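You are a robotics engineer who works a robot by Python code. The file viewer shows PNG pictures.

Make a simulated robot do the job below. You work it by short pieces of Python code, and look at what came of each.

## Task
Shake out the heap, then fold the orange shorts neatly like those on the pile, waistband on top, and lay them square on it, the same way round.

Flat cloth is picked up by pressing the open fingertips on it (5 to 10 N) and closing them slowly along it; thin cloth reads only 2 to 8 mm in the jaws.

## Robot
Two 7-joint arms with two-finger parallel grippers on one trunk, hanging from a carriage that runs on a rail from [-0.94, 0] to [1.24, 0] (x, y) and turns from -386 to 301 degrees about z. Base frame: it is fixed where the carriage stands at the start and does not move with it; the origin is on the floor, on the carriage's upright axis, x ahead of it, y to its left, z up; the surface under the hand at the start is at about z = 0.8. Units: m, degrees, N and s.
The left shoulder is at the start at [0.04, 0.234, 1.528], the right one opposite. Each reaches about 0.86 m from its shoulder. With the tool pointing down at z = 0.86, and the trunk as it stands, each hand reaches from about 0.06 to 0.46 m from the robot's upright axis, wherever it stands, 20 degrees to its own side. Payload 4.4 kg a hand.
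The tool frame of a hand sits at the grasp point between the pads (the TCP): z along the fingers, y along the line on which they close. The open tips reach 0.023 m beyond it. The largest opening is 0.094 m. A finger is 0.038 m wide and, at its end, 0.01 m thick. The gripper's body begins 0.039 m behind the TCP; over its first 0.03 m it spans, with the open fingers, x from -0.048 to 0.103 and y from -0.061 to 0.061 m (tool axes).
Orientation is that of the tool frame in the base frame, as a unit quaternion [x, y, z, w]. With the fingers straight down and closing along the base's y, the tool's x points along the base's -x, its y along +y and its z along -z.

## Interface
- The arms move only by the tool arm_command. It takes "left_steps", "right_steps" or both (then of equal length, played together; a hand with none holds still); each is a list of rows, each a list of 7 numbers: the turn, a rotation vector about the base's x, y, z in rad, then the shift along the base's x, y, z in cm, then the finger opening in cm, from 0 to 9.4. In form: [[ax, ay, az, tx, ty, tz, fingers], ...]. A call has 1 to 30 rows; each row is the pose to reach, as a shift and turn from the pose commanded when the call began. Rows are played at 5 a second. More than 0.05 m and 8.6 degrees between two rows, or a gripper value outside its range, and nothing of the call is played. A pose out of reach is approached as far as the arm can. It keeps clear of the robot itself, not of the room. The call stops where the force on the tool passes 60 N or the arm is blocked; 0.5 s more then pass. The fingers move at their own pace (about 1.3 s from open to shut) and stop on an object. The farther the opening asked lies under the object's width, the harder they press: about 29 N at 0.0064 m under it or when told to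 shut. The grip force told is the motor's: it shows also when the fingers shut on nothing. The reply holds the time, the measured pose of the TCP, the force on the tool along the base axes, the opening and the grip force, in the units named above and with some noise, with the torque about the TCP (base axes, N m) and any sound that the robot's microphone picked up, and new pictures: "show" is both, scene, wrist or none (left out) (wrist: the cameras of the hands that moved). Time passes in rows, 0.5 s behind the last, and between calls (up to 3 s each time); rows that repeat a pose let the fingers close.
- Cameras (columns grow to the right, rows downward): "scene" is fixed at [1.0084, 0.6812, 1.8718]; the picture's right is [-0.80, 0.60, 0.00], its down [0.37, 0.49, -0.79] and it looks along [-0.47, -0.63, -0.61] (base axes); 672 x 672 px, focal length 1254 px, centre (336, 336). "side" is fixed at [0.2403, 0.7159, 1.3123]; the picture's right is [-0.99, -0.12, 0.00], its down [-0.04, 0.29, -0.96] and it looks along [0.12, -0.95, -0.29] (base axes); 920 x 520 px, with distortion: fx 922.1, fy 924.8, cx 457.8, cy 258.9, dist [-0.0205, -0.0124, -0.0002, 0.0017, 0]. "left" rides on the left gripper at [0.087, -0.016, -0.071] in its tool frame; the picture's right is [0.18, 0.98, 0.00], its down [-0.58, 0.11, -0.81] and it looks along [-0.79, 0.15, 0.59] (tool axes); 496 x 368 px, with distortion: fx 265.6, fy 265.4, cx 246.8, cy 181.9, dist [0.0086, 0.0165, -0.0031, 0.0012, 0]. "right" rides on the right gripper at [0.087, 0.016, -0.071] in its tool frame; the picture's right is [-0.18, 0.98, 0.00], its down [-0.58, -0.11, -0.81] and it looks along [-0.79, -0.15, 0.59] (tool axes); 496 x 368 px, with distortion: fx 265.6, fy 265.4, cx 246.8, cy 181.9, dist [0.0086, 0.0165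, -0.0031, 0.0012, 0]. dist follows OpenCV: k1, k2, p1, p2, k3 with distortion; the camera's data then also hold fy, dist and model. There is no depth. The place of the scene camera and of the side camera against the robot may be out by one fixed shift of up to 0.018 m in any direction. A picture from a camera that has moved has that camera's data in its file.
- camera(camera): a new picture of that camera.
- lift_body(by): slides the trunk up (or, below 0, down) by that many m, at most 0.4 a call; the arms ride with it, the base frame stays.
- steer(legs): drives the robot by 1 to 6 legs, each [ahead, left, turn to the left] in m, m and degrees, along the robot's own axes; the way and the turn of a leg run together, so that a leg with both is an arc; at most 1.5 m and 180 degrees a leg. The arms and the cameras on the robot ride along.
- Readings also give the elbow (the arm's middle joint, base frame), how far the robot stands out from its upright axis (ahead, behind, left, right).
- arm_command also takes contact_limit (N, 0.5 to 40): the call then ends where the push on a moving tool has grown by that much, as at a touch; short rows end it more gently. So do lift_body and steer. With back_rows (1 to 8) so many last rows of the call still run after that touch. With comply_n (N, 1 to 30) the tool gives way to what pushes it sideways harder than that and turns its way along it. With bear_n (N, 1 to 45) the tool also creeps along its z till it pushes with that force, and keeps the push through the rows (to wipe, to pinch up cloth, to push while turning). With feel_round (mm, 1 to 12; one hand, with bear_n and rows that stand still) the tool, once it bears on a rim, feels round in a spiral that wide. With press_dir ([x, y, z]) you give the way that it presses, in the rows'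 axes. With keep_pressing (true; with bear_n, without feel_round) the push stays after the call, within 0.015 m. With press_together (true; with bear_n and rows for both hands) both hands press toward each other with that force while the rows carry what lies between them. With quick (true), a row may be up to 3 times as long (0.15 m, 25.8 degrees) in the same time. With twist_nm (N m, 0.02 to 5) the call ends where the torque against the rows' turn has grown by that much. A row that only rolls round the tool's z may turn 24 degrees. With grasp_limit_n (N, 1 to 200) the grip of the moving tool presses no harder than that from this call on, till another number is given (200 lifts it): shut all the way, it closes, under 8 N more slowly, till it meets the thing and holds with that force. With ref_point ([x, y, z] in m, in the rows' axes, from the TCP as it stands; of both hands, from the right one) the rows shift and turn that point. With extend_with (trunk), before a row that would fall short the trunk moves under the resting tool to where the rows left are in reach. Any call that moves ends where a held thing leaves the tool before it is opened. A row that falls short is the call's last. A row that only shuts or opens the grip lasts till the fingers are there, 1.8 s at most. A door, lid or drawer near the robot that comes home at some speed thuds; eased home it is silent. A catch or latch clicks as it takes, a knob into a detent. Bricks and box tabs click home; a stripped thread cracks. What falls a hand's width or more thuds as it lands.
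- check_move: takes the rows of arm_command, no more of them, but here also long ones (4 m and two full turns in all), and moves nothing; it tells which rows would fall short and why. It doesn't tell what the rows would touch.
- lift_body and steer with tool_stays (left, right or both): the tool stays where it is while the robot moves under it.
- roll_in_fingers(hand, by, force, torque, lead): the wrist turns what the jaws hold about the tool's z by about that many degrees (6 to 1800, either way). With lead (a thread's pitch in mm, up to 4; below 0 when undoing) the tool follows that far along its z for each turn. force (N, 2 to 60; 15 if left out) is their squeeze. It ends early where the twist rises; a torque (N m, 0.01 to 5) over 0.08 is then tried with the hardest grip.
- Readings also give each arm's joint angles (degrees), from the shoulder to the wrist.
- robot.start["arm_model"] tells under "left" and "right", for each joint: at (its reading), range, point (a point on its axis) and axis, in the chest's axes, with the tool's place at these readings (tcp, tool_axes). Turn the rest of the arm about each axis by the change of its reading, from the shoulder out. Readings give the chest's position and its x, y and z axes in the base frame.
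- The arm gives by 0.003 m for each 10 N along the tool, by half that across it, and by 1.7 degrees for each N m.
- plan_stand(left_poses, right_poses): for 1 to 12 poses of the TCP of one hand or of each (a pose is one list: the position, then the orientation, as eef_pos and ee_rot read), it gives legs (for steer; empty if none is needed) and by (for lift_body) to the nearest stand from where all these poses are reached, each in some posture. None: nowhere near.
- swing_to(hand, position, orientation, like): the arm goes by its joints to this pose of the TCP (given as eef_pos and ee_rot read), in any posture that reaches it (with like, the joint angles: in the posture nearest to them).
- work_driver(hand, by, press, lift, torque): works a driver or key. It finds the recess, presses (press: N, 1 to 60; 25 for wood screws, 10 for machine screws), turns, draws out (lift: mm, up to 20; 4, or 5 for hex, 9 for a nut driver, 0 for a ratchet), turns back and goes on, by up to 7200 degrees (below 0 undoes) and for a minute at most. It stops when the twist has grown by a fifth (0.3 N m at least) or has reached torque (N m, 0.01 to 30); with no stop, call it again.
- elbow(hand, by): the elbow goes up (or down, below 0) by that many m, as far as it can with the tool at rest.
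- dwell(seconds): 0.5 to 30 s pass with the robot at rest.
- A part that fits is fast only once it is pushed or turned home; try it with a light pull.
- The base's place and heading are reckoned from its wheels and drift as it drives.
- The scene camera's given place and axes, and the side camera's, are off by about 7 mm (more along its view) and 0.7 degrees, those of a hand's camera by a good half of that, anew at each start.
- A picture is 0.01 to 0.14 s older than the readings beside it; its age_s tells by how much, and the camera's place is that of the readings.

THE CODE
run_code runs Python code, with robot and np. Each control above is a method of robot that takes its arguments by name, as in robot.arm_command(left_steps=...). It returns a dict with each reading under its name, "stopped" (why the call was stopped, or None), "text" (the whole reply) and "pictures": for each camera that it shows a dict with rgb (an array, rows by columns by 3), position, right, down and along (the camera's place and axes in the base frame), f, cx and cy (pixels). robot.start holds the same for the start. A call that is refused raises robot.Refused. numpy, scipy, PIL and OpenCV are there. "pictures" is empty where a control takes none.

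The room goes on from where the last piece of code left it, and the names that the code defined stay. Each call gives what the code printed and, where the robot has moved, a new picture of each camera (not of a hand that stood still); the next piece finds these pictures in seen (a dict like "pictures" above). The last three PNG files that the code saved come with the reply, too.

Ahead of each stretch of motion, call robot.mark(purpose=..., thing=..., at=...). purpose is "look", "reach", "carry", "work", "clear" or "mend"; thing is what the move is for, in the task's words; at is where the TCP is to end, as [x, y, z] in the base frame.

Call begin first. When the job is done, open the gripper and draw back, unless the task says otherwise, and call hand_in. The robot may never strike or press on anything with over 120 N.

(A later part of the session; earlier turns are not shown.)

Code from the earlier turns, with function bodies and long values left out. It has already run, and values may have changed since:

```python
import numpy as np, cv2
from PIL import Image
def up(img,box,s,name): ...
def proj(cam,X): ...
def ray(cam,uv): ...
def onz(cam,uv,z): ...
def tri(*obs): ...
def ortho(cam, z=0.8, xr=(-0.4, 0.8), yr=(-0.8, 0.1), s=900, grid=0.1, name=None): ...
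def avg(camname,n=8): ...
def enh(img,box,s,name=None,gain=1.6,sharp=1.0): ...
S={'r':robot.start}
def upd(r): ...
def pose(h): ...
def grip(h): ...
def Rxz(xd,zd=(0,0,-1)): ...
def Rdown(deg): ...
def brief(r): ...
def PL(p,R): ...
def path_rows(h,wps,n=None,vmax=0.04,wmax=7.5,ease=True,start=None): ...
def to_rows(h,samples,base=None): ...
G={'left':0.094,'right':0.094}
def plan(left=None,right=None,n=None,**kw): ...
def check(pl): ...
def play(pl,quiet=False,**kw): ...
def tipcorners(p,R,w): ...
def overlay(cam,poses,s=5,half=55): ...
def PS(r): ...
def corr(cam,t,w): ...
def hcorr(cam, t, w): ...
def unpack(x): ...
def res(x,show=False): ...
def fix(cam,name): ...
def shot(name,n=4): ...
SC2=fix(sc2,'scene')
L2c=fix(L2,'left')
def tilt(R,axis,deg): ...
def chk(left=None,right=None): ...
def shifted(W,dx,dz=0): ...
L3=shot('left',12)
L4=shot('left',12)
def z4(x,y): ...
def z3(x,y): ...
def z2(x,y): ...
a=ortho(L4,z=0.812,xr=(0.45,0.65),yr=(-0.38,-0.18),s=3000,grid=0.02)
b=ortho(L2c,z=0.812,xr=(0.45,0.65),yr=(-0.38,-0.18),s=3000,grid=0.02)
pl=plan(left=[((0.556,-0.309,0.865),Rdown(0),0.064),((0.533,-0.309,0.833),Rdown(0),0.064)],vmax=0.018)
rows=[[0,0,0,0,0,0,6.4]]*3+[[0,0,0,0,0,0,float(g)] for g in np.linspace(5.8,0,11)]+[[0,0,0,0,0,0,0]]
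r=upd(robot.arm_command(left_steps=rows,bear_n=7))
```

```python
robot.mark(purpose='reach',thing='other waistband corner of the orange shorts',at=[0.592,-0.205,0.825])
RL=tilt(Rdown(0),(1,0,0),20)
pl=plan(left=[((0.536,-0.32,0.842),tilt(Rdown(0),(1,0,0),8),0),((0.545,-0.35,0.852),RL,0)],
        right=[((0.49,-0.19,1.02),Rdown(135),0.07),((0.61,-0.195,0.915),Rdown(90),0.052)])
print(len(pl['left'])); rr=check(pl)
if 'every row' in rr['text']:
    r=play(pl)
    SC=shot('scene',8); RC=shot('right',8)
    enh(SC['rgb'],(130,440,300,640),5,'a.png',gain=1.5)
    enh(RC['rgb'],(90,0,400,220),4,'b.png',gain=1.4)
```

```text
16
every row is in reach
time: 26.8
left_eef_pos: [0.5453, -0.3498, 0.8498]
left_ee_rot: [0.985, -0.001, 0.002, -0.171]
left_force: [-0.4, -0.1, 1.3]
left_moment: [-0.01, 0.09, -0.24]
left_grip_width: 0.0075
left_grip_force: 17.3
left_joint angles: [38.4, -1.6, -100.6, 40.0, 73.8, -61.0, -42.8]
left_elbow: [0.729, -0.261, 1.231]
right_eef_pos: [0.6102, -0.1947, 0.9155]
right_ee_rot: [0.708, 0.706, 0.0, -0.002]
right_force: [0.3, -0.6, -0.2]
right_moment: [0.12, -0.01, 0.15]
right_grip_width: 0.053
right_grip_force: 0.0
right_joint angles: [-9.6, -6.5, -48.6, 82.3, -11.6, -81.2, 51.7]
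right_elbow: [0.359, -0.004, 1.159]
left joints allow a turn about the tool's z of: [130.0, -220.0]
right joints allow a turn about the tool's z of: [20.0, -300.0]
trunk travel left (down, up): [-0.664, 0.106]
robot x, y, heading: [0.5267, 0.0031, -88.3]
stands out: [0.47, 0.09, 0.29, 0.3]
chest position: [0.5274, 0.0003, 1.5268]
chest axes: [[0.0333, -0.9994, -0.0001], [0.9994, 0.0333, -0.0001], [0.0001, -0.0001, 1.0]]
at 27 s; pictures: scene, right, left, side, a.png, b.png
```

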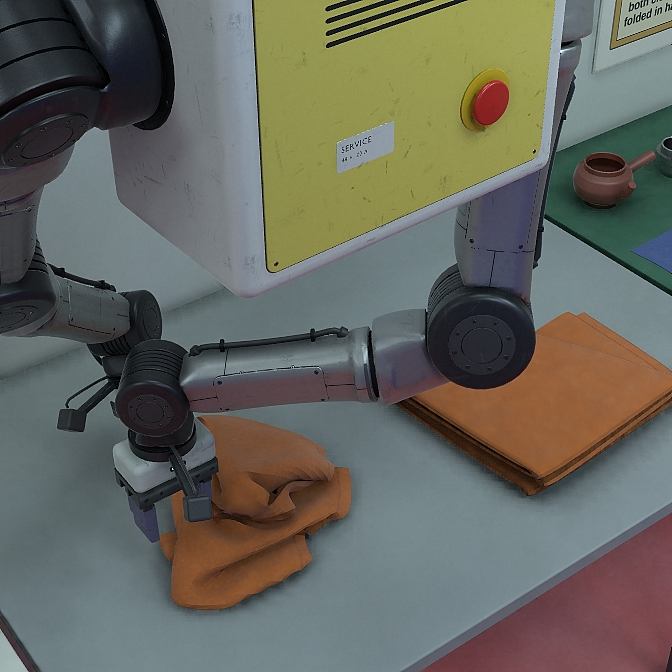

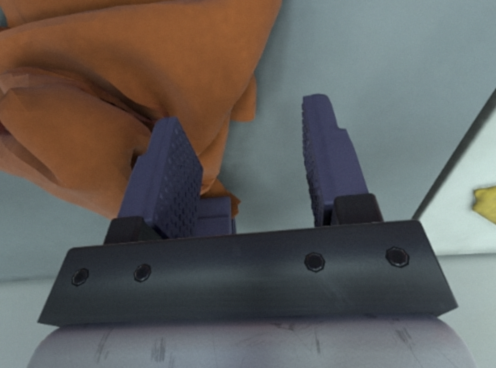

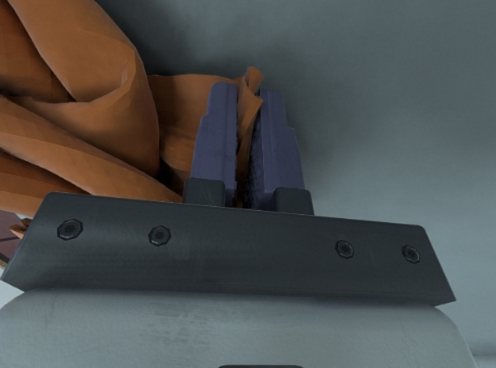

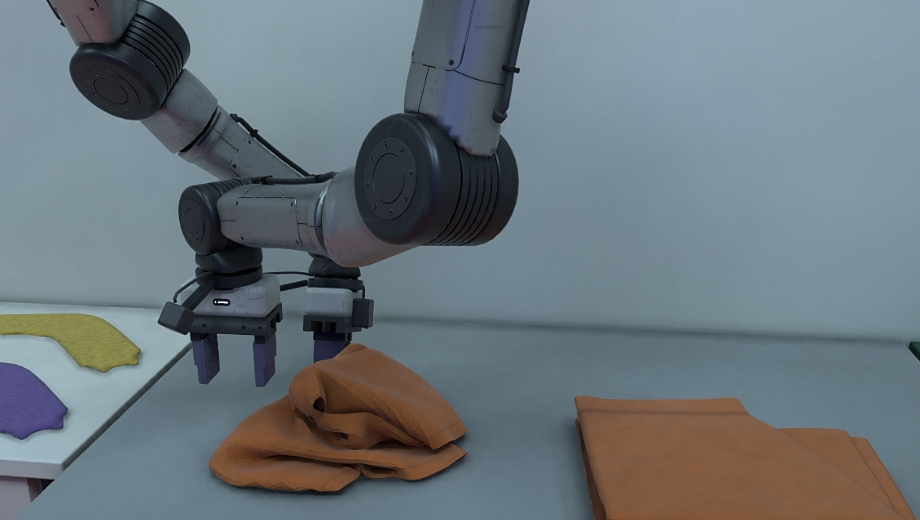

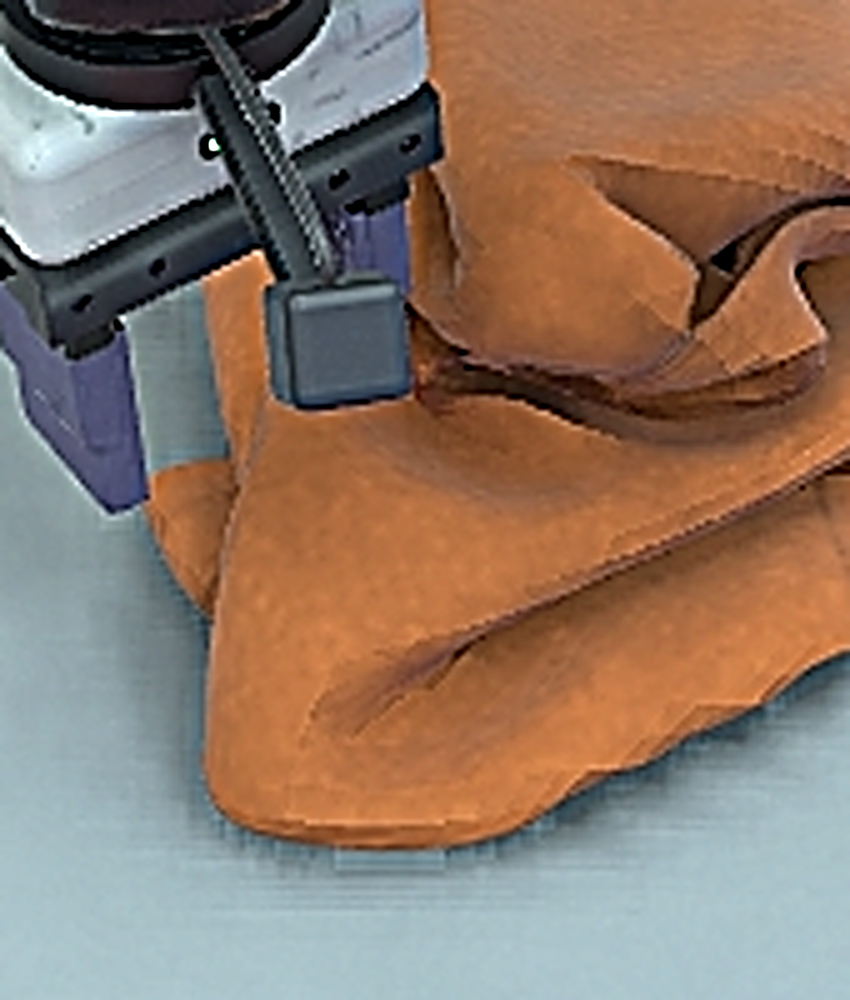

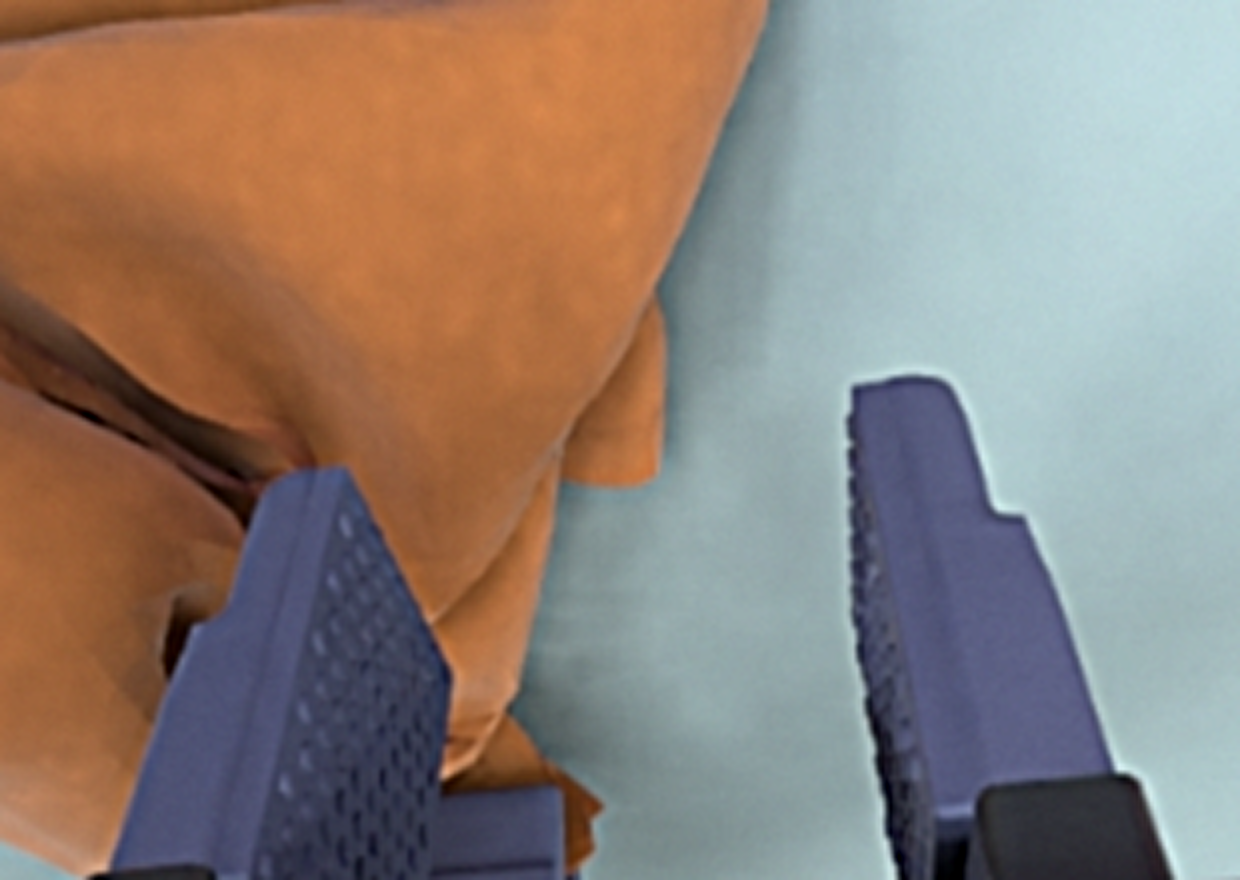

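```python
print(tri((SC,(159.3,533.6)),(RC,(254,120.5))))
print(tri((SC,(130+212/5,440+612/5)),(RC,(90+655/4,295/4))))
print(tri((SC,(130+243/5,440+465/5)),(RC,(90+565/4,445/4))))
a=ortho(RC,z=0.81,xr=(0.5,0.7),yr=(-0.35,-0.12),s=3000,grid=0.02)
b=ortho(RC,z=0.84,xr=(0.5,0.7),yr=(-0.35,-0.12),s=3000,grid=0.02)
Image.fromarray(np.clip(np.hstack([a,b])*1.4,0,255).astype(np.uint8)).save('a.png')
print(RC['position'])
```

```text
(array([ 0.60642276, -0.24117993,  0.82687785]), array([0., 0.]))
(array([ 0.6096839 , -0.2133352 ,  0.80700542]), array([0.0021, 0.0021]))
(array([ 0.59431887, -0.21786025,  0.84072065]), array([0.0009, 0.0009]))
[ 0.62713866 -0.1077558   0.9848189 ]
at 27 s; pictures: a.png
```

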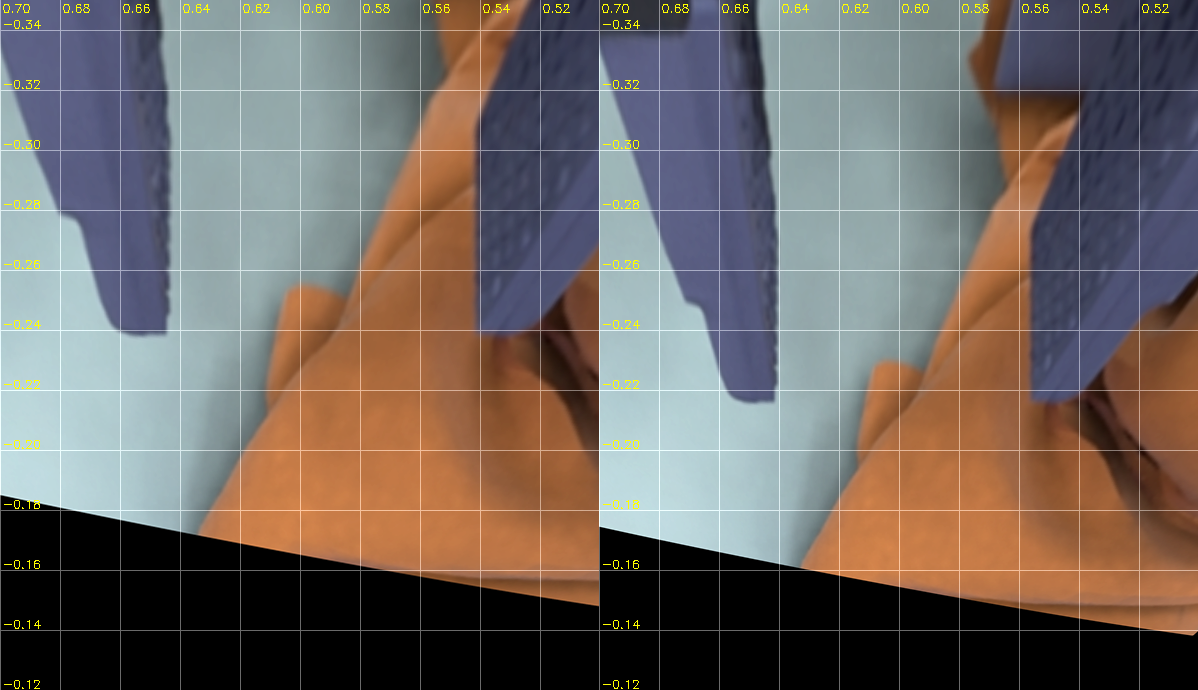

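```python
print(onz(SC,(159.3,533.6),0.812),onz(RC,(254,120.5),0.812))
u=np.array([np.cos(np.radians(-14)),np.sin(np.radians(-14)),0]); Pin=np.array([0.574,-0.241,0])
T=Pin+u*0.026; RR=Rdown(76)
pl=plan(right=[(T+u*0.031+[0,0,0.875],RR,0.052),(T+u*0.030+[0,0,0.846],RR,0.052),(T+u*0.004+[0,0,0.841],RR,0.052),(T+[0,0,0.836],RR,0.052)],vmax=0.016)
print(len(pl['right'])); rr=check(pl)
if 'every row' in rr['text']:
    r=play(pl)
    RC=shot('right',8); enh(RC['rgb'],(90,0,400,220),4,'b.png',gain=1.5)
```

```text
[ 0.60040051 -0.25430335  0.812     ] [ 0.60447131 -0.25374593  0.812     ]
11
every row is in reach
time: 29.7
left_eef_pos: [0.5455, -0.3498, 0.8498]
left_ee_rot: [0.985, -0.001, 0.002, -0.171]
left_force: [-0.4, -0.9, -0.1]
left_moment: [0.26, 0.04, -0.21]
left_grip_width: 0.0075
left_grip_force: 17.2
left_joint angles: [38.4, -1.7, -100.6, 39.8, 73.9, -60.9, -43.0]
left_elbow: [0.729, -0.26, 1.231]
right_eef_pos: [0.5986, -0.2472, 0.8349]
right_ee_rot: [0.786, 0.618, 0.0, 0.003]
right_force: [2.4, -1.4, 0.3]
right_moment: [0.34, 0.26, -0.09]
right_grip_width: 0.053
right_grip_force: 0.1
right_joint angles: [5.0, -5.6, -56.3, 58.1, 1.2, -65.2, 71.5]
right_elbow: [0.358, -0.095, 1.16]
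right joints allow a turn about the tool's z of: [40.0, -290.0]
trunk travel left (down, up): [-0.664, 0.106]
robot x, y, heading: [0.5267, 0.0031, -88.3]
stands out: [0.47, 0.09, 0.29, 0.3]
chest position: [0.5275, 0.0003, 1.5273]
chest axes: [[0.0333, -0.9994, -0.0001], [0.9994, 0.0333, 0.0001], [-0.0001, -0.0001, 1.0]]
at 30 s; pictures: scene, right, side, b.png
```

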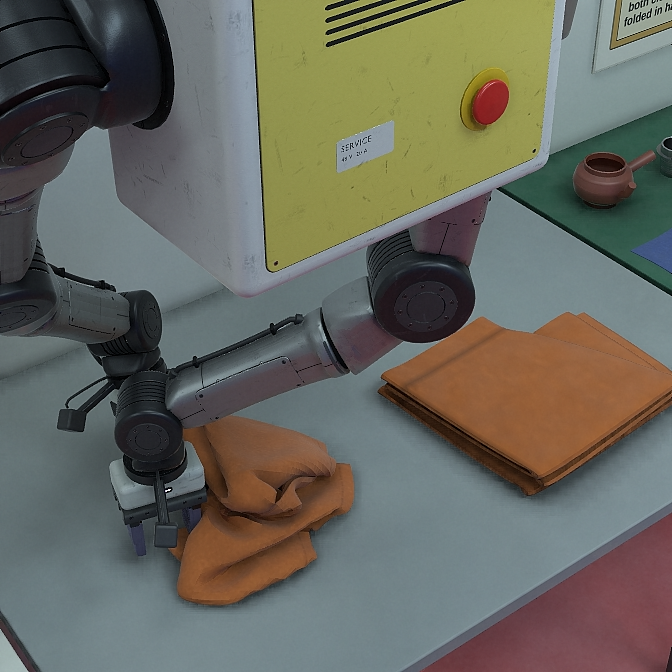

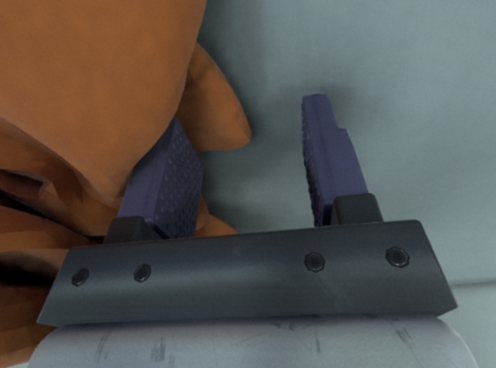

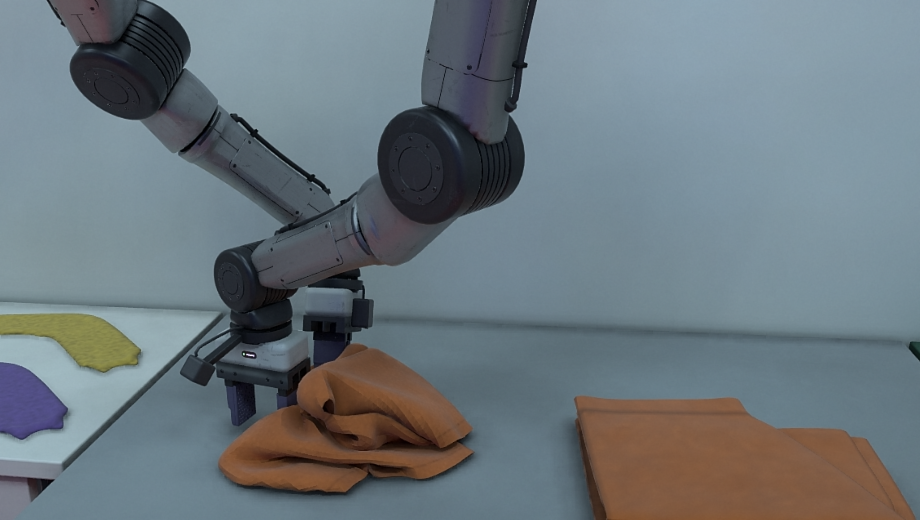

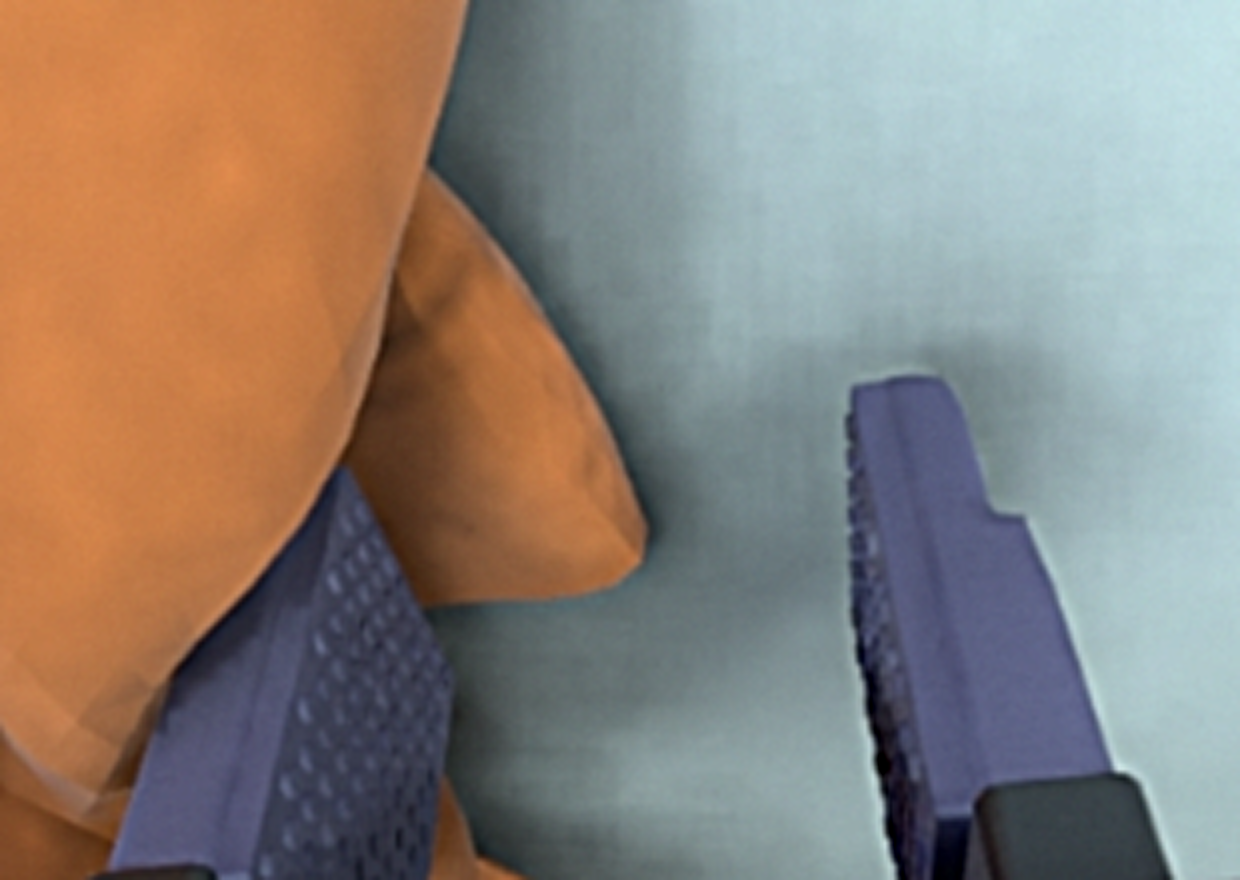

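```python
v=np.array([-u[1],u[0],0]); d=(-0.006*u+0.005*v)*100
rows=[[0,0,0,d[0]*k,d[1]*k,z,5.2] for k,z in ((0.5,0),(1,-0.1),(1,-0.5))]
r=upd(robot.arm_command(right_steps=rows)); print(r['right_eef_pos'],r['right_force'])
rows=[[0,0,0,0,0,0,5.2]]*6+[[0,0,0,0,0,0,float(g)] for g in np.linspace(4.6,0,7)]+[[0,0,0,0,0,0,0]]
r=upd(robot.arm_command(right_steps=rows,bear_n=7)); G['right']=0; print(r['text'])
RC=shot('right',8); enh(RC['rgb'],(90,0,400,220),4,'b.png',gain=1.5);
```

```text
[0.5945, -0.2416, 0.8309] [1.1, -1.3, 1.6]
time: 40.2
left_eef_pos: [0.5454, -0.35, 0.8499]
left_ee_rot: [0.985, -0.001, 0.002, -0.171]
left_force: [0.6, -0.2, 0.2]
left_mean force: [0.37, -0.28, 0.08]
left_moment: [0.18, 0.04, -0.16]
left_grip_width: 0.0075
left_grip_force: 17.4
left_joint angles: [38.4, -1.7, -100.6, 39.8, 73.9, -60.9, -43.0]
left_elbow: [0.729, -0.26, 1.231]
right_eef_pos: [0.5946, -0.2417, 0.8262]
right_ee_rot: [0.786, 0.618, 0.001, -0.002]
right_force: [-0.1, -0.1, 6.9]
right_mean force: [-0.2, -0.37, 6.19]
right_moment: [0.28, 0.05, -0.1]
right_grip_width: 0.0068
right_grip_force: 3.8
right_joint angles: [4.8, -5.8, -56.0, 56.3, 1.0, -63.9, 71.3]
right_elbow: [0.36, -0.093, 1.16]
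right joints allow a turn about the tool's z of: [30.0, -290.0]
trunk travel left (down, up): [-0.664, 0.106]
robot x, y, heading: [0.5267, 0.0031, -88.3]
stands out: [0.47, 0.09, 0.29, 0.3]
chest position: [0.5274, 0.0002, 1.5273]
chest axes: [[0.0333, -0.9994, 0.0001], [0.9994, 0.0333, 0.0], [0.0, 0.0001, 1.0]]
at 40 s; pictures: scene, right, side, b.png
```

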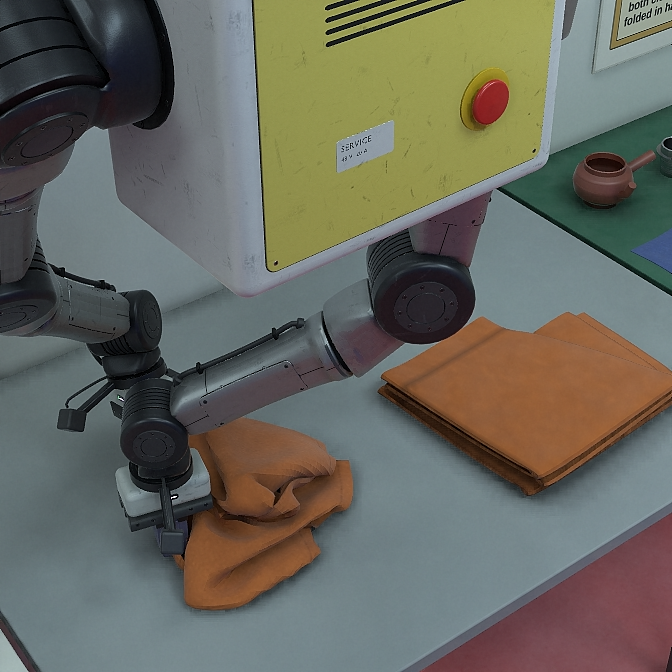

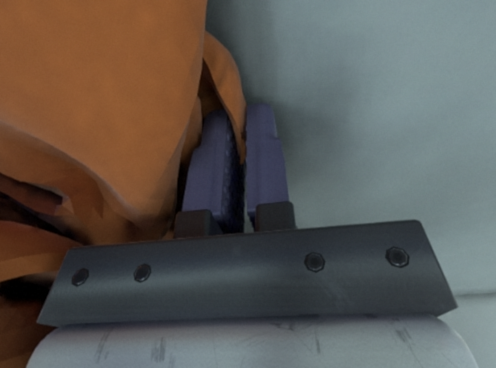

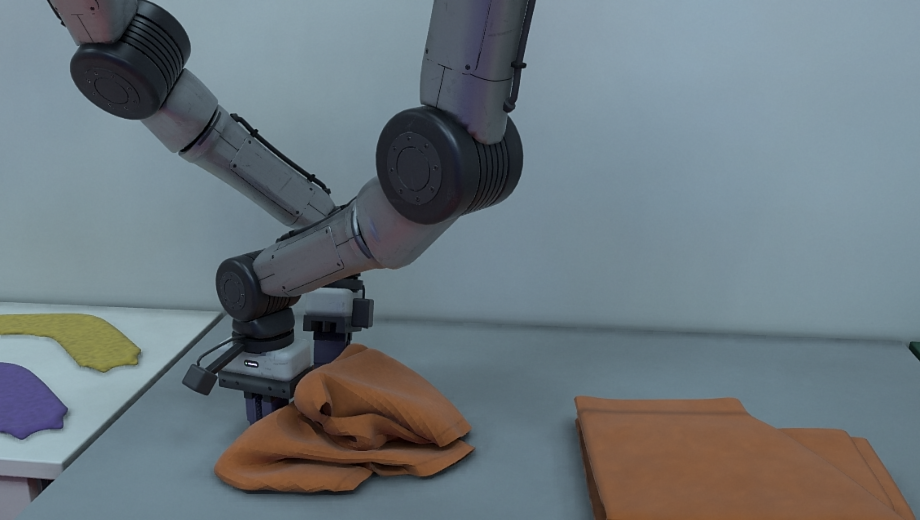

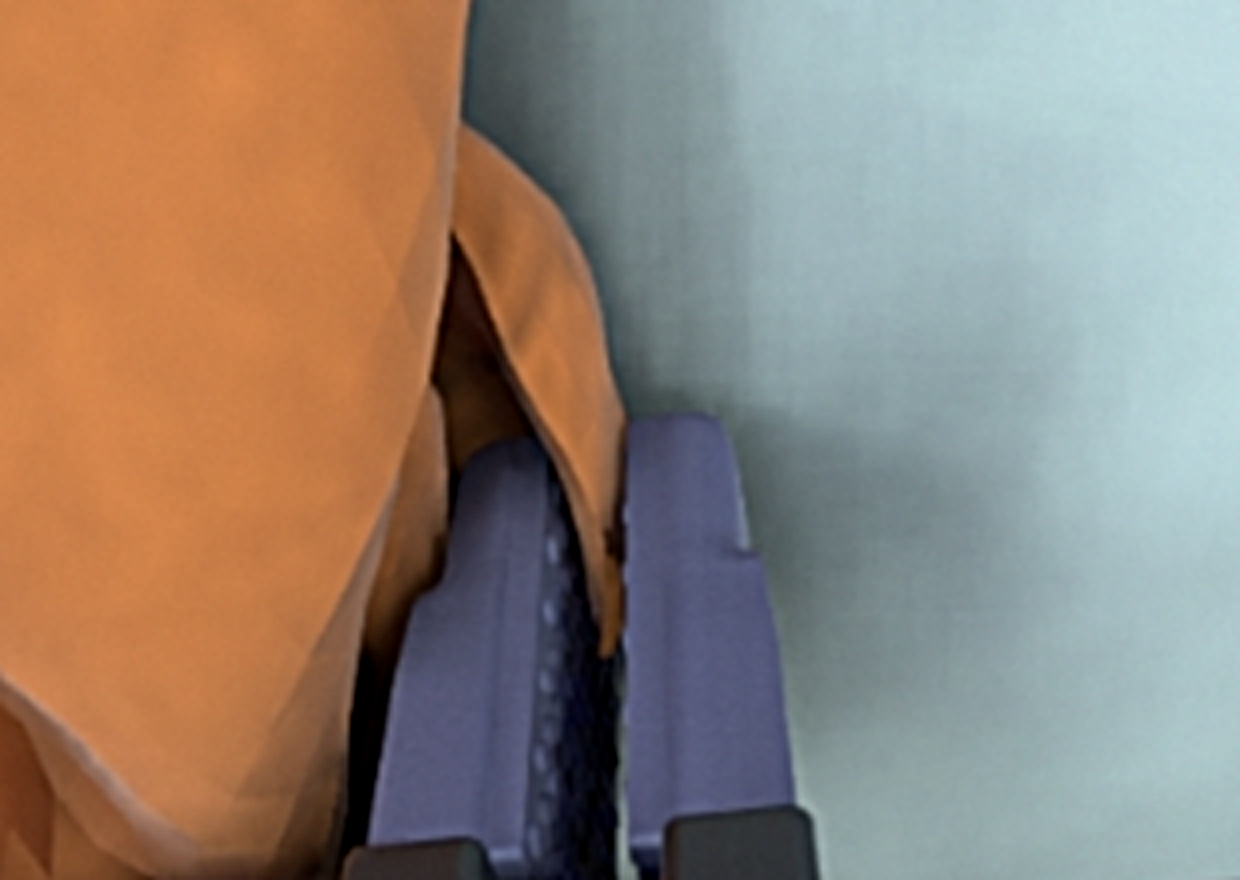

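```python
robot.mark(purpose='work',thing='heap of orange shorts: lift by the waistband to shake out',at=[0.56,-0.21,1.02])
pl=plan(left=[((0.548,-0.355,0.87),RL,0),((0.585,-0.40,1.02),Rdown(20),0)],
        right=[((0.597,-0.242,0.85),Rdown(76),0),((0.56,-0.21,1.02),Rdown(110),0)],vmax=0.025)
print(len(pl['left'])); rr=check(pl)
if 'every row' in rr['text']:
    r=play(pl)
```

```text
11
every row is in reach
time: 42.9
left_eef_pos: [0.5851, -0.3991, 1.0204]
left_ee_rot: [0.985, 0.174, -0.001, -0.002]
left_force: [-0.5, 2.6, -2.6]
left_moment: [0.35, -0.2, -0.35]
left_grip_width: 0.0075
left_grip_force: 16.9
left_joint angles: [54.1, 20.5, -100.8, 91.5, 53.8, -70.0, 9.0]
left_elbow: [0.875, -0.318, 1.31]
right_eef_pos: [0.5599, -0.2101, 1.0181]
right_ee_rot: [0.574, 0.819, -0.004, 0.004]
right_force: [1.0, -3.9, -0.9]
right_moment: [0.13, -0.07, -0.26]
right_grip_width: 0.0031
right_grip_force: 28.6
right_joint angles: [4.0, 10.4, -65.5, 107.6, 7.6, -99.4, 49.0]
right_elbow: [0.257, -0.0881, 1.156]
left joints allow a turn about the tool's z of: [200.0, -220.0]
right joints allow a turn about the tool's z of: [100.0, -290.0]
trunk travel left (down, up): [-0.664, 0.106]
robot x, y, heading: [0.5267, 0.0031, -88.3]
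stands out: [0.46, 0.09, 0.41, 0.34]
chest position: [0.5275, 0.0004, 1.5272]
chest axes: [[0.0333, -0.9994, -0.0002], [0.9994, 0.0333, 0.0001], [-0.0001, -0.0002, 1.0]]
at 43 s; pictures: scene, right, left, side
```

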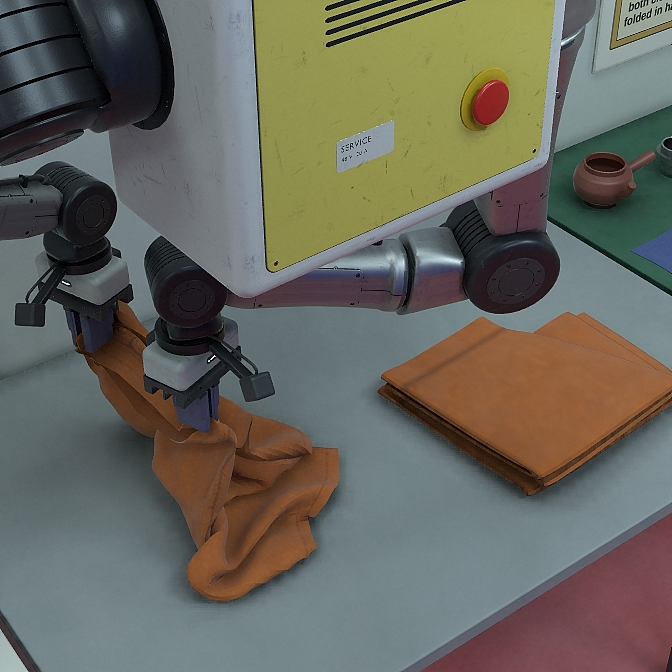

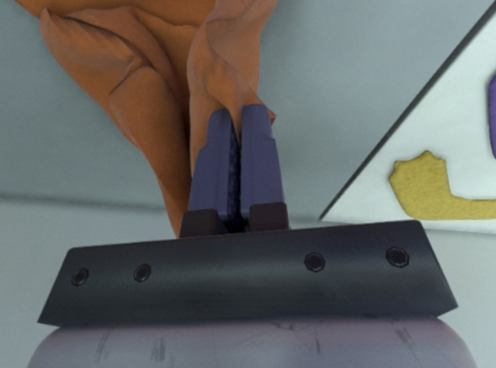

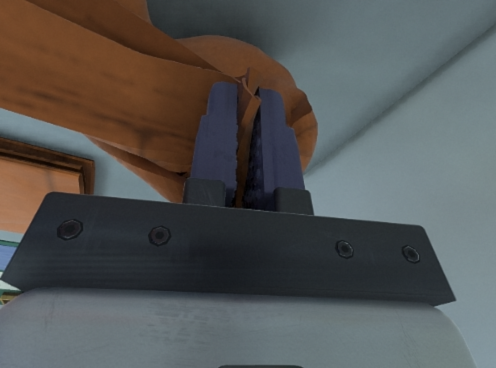

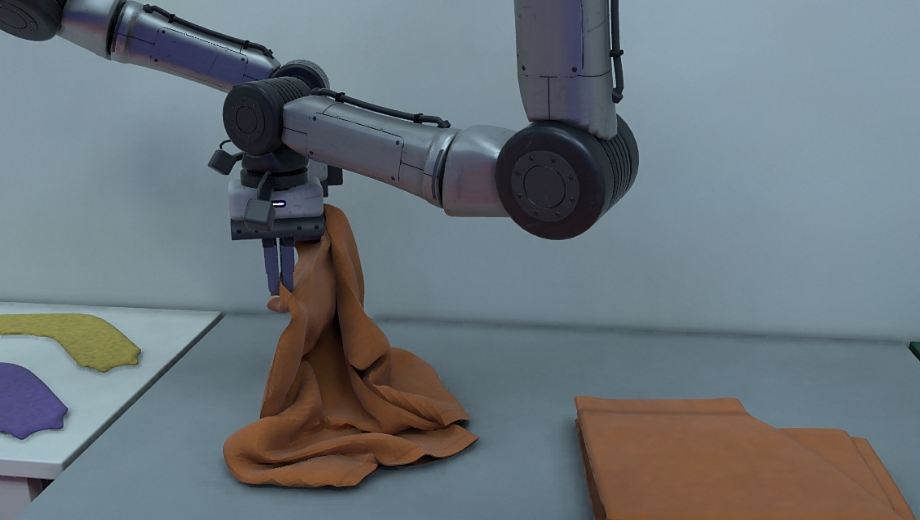

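```python
robot.mark(purpose='work',thing='heap of orange shorts: lift by the waistband to shake out',at=[0.395,-0.40,1.38])
pl=plan(left=[((0.61,-0.425,1.10),Rdown(40),0),((0.64,-0.435,1.19),Rdown(60),0),((0.66,-0.42,1.29),Rdown(78),0),((0.665,-0.40,1.38),Rdown(90),0)],
        right=[((0.50,-0.235,1.10),Rdown(150),0),((0.445,-0.285,1.19),Rdown(190),0),((0.41,-0.345,1.29),Rdown(230),0),((0.395,-0.40,1.38),Rdown(268),0)],vmax=0.03)
print(len(pl['left']),[round(float(np.linalg.norm(a[0]-b[0])),3) for a,b in zip(pl['left'],pl['right'])]); rr=check(pl)
if 'every row' in rr['text']:
    r=play(pl)
```

```text
26 [0.192, 0.194, 0.198, 0.203, 0.208, 0.215, 0.221, 0.224, 0.227, 0.23, 0.235, 0.241, 0.246, 0.247, 0.248, 0.249, 0.252, 0.256, 0.26, 0.261, 0.261, 0.263, 0.264, 0.267, 0.269, 0.27]
every row is in reach
time: 48.9
left_eef_pos: [0.6548, -0.3997, 1.3808]
left_ee_rot: [0.708, 0.706, -0.014, -0.017]
left_force: [-40.6, -1.2, -2.8]
left_moment: [0.54, 0.98, -0.08]
left_grip_width: 0.0082
left_grip_force: 28.3
left_joint angles: [82.0, 37.7, -77.9, 124.7, 89.3, -97.0, 84.3]
left_elbow: [0.978, -0.338, 1.49]
right_eef_pos: [0.4052, -0.398, 1.3803]
right_ee_rot: [-0.693, 0.721, -0.016, 0.012]
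right_force: [41.7, -1.7, -2.2]
right_moment: [0.2, -0.95, -0.42]
right_grip_width: 0.0034
right_grip_force: 29.0
right_joint angles: [80.6, 41.4, -76.3, 128.1, 88.7, -97.9, -90.0]
right_elbow: [0.08, -0.353, 1.485]
left joints allow a turn about the tool's z of: [250.0, -90.0]
right joints allow a turn about the tool's z of: [260.0, -80.0]
trunk travel left (down, up): [-0.664, 0.106]
robot x, y, heading: [0.5267, 0.0031, -88.3]
stands out: [0.51, 0.09, 0.51, 0.53]
chest position: [0.5274, 0.0004, 1.5272]
chest axes: [[0.0333, -0.9994, -0.0002], [0.9994, 0.0333, 0.0], [0.0, -0.0002, 1.0]]
at 49 s; pictures: scene, right, left, side
```

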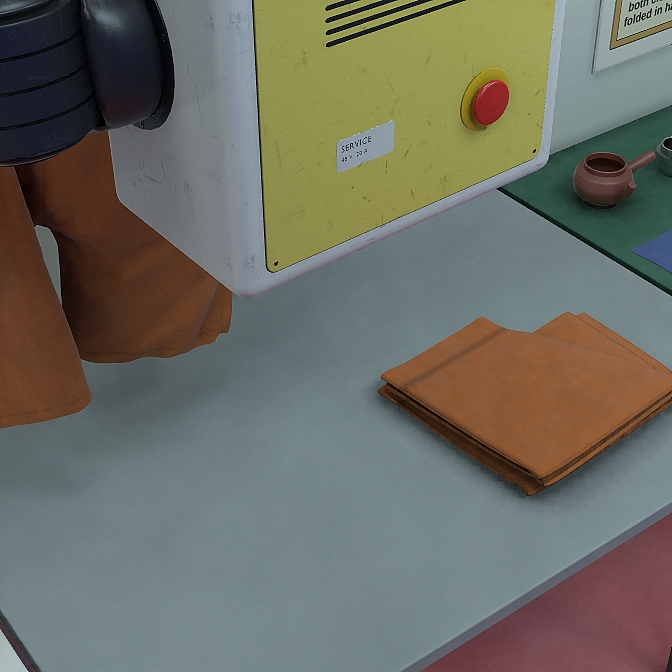

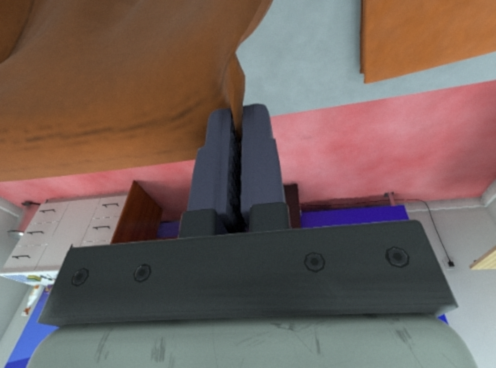

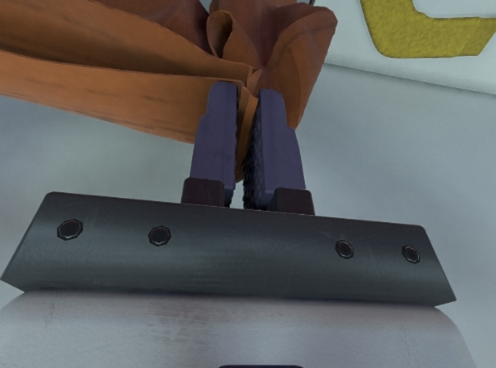

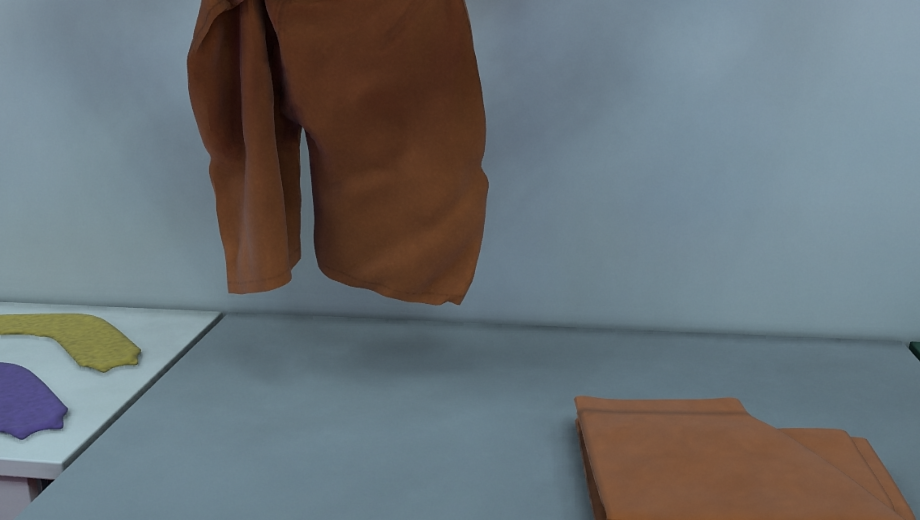

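```python
robot.mark(purpose='mend',thing='orange shorts: ease the taut waistband',at=[0.412,-0.40,1.38])
r=upd(robot.arm_command(left_steps=[[0,0,0,-0.9,0,0,0],[0,0,0,-1.7,0,0,0]],right_steps=[[0,0,0,0.9,0,0,0],[0,0,0,1.7,0,0,0]])); print(r['text'])
LC=shot('left',8); RC=shot('right',8); SD=shot('side',8)
enh(LC['rgb'],(100,0,400,220),4,'a.png',gain=1.7); enh(SD['rgb'],(160,0,520,330),3,'b.png',gain=1.9);
```

```text
time: 49.9
left_eef_pos: [0.6458, -0.4004, 1.3797]
left_ee_rot: [0.707, 0.707, -0.002, -0.004]
left_force: [-4.1, -1.1, -2.3]
left_moment: [0.41, 0.39, -0.07]
left_grip_width: 0.0065
left_grip_force: 23.4
left_joint angles: [82.5, 35.4, -78.7, 123.9, 88.8, -98.7, 85.9]
left_elbow: [0.966, -0.346, 1.491]
right_eef_pos: [0.4129, -0.3983, 1.3788]
right_ee_rot: [-0.693, 0.721, -0.003, -0.001]
right_force: [7.6, -0.8, -0.7]
right_moment: [0.2, -0.13, -0.3]
right_grip_width: 0.0031
right_grip_force: 29.3
right_joint angles: [81.0, 39.1, -77.2, 127.3, 88.4, -99.7, -88.7]
right_elbow: [0.092, -0.361, 1.486]
left joints allow a turn about the tool's z of: [250.0, -80.0]
right joints allow a turn about the tool's z of: [260.0, -80.0]
trunk travel left (down, up): [-0.664, 0.106]
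robot x, y, heading: [0.5267, 0.0031, -88.3]
stands out: [0.51, 0.09, 0.5, 0.52]
chest position: [0.5274, 0.0004, 1.5272]
chest axes: [[0.0333, -0.9994, -0.0001], [0.9994, 0.0333, 0.0], [0.0, -0.0001, 1.0]]
at 53 s; pictures: scene, right, left, side, a.png, b.png
```

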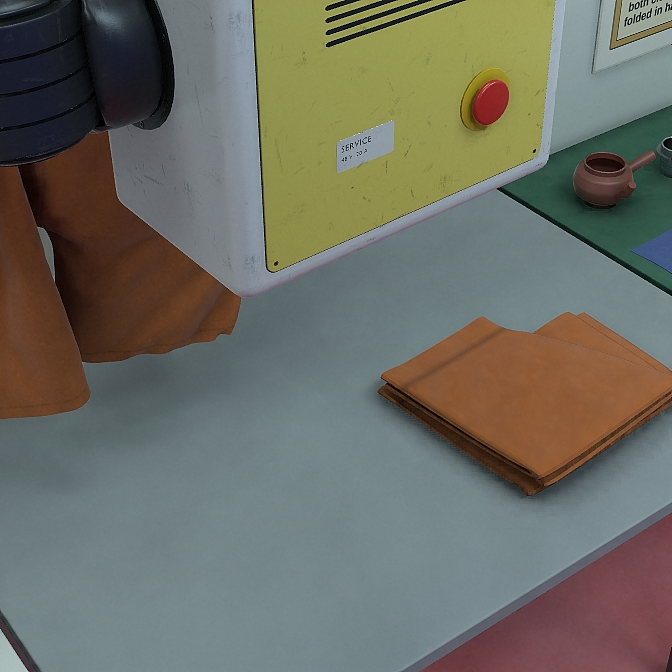

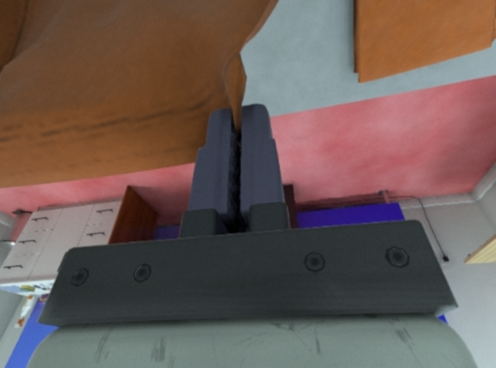

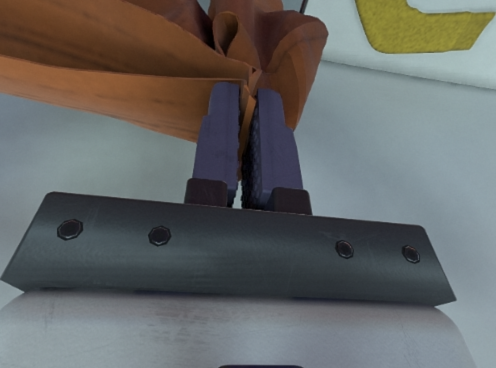

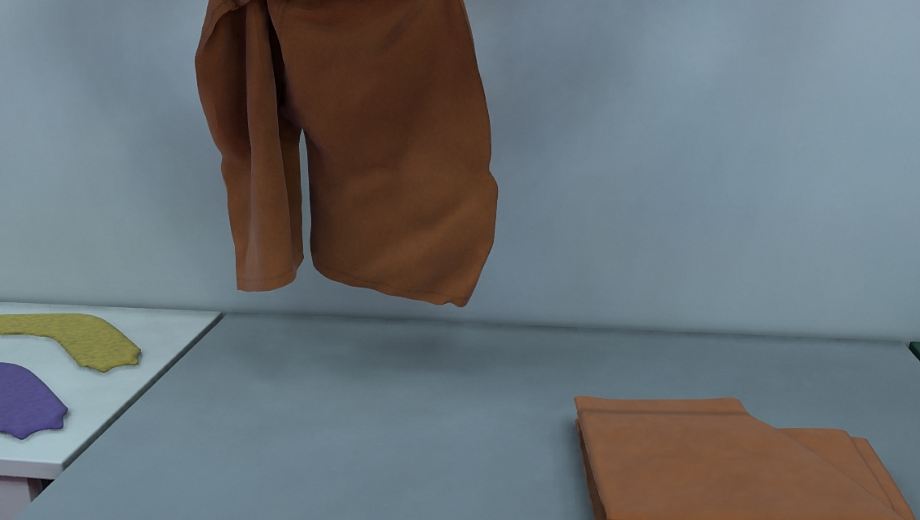

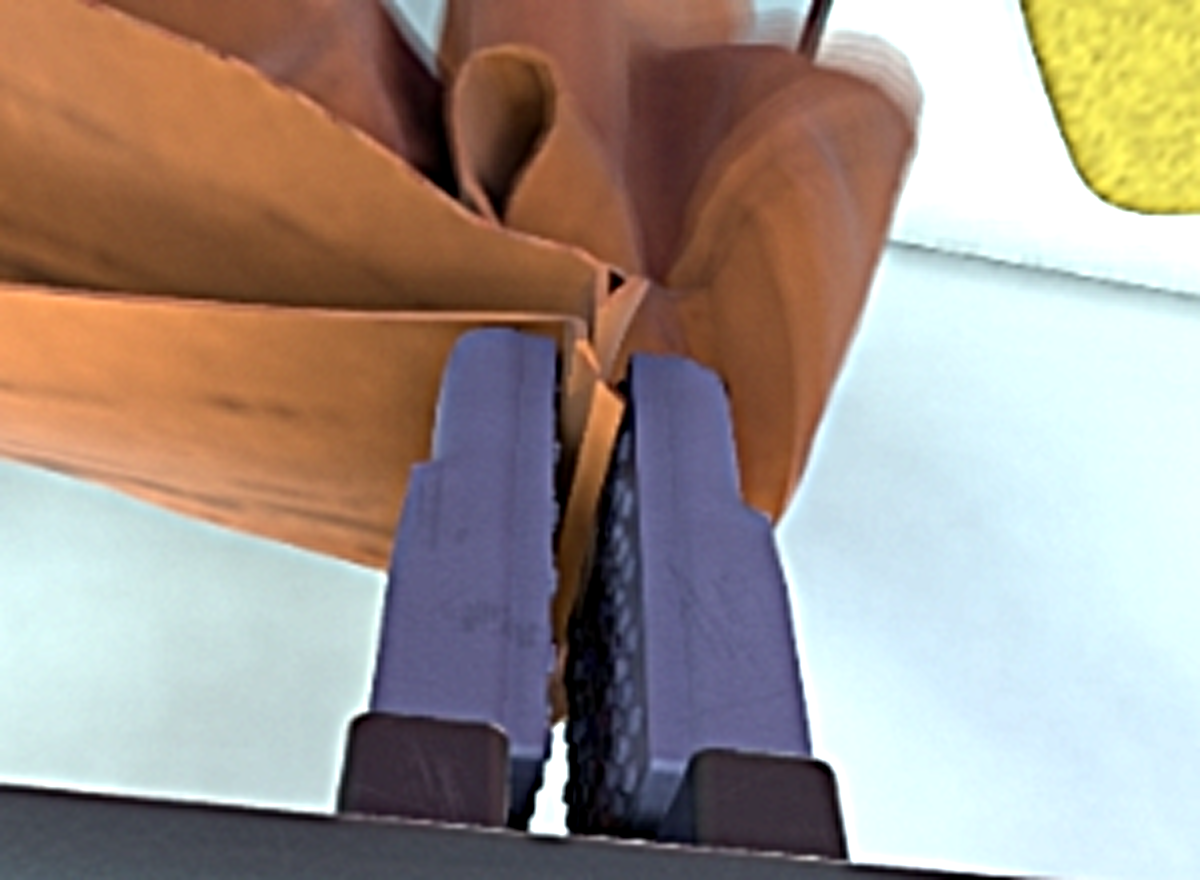

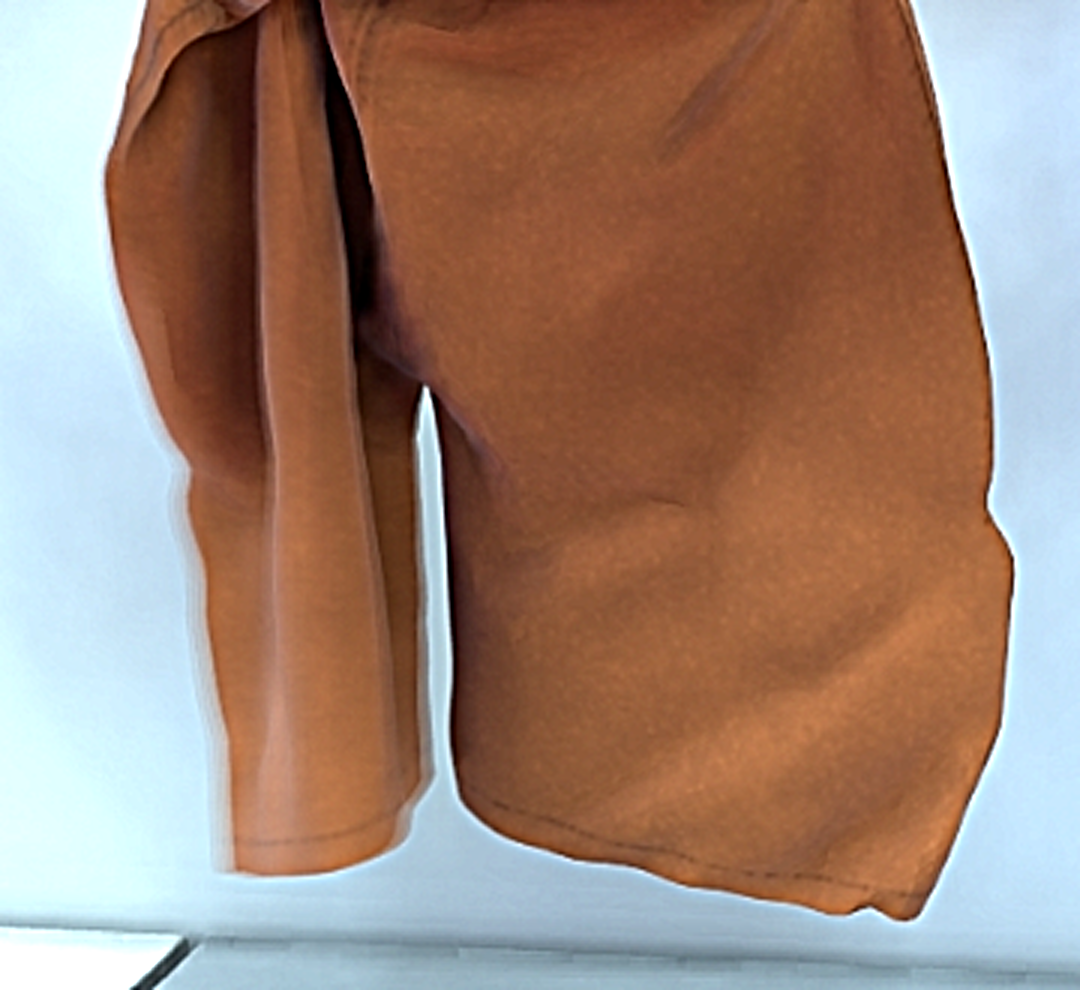

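```python
r=upd(robot.dwell(seconds=0.5)) if False else S['r']
pL,RLc=pose('left'); pR,RRc=pose('right')
n=14; Ls=[];Rs=[]
tt=np.cumsum([1,2]+[3]*(n-4)+[2,1]); tt=tt/tt[-1]
for t in tt:
    pr=pR+(np.array([0.475,-0.36,1.43])-pR)*t
    a=np.radians(55*t); L=0.231-0.02*min(1,t*2)
    Rl=tilt(Rdown(90),(0,1,0),55*t)
    tipR=pr+np.array([0,0,-0.023]); tipL=tipR+L*np.array([np.cos(a),0,-np.sin(a)])
    Ls.append((tipL-Rl.apply([0,0,0.023]),Rl,0)); Rs.append((pr,RRc,0))
pl={'left':Ls,'right':Rs}; print(Ls[-1][0],Ls[-1][1].apply([0,0,1])); check(pl)
for xd in [(0,0,1),(0,0,-1),(0,1,0)]:
    print(xd); chk(left=[Ls[-1],((0.72,-0.36,1.2),Rxz(xd,(-1,0,-0.1)),0.06),((0.55,-0.36,1.1),Rxz(xd,(-1,0,0)),0.06)],right=[Rs[-1]]*3)
```

```text
[ 0.61486513 -0.36        1.24735118] [-0.81915204  0.         -0.57357644]
every row is in reach
(0, 0, 1)
every row is in reach
(0, 0, -1)
every row is in reach
(0, 1, 0)
every row is in reach
at 53 s; pictures: scene, side
```

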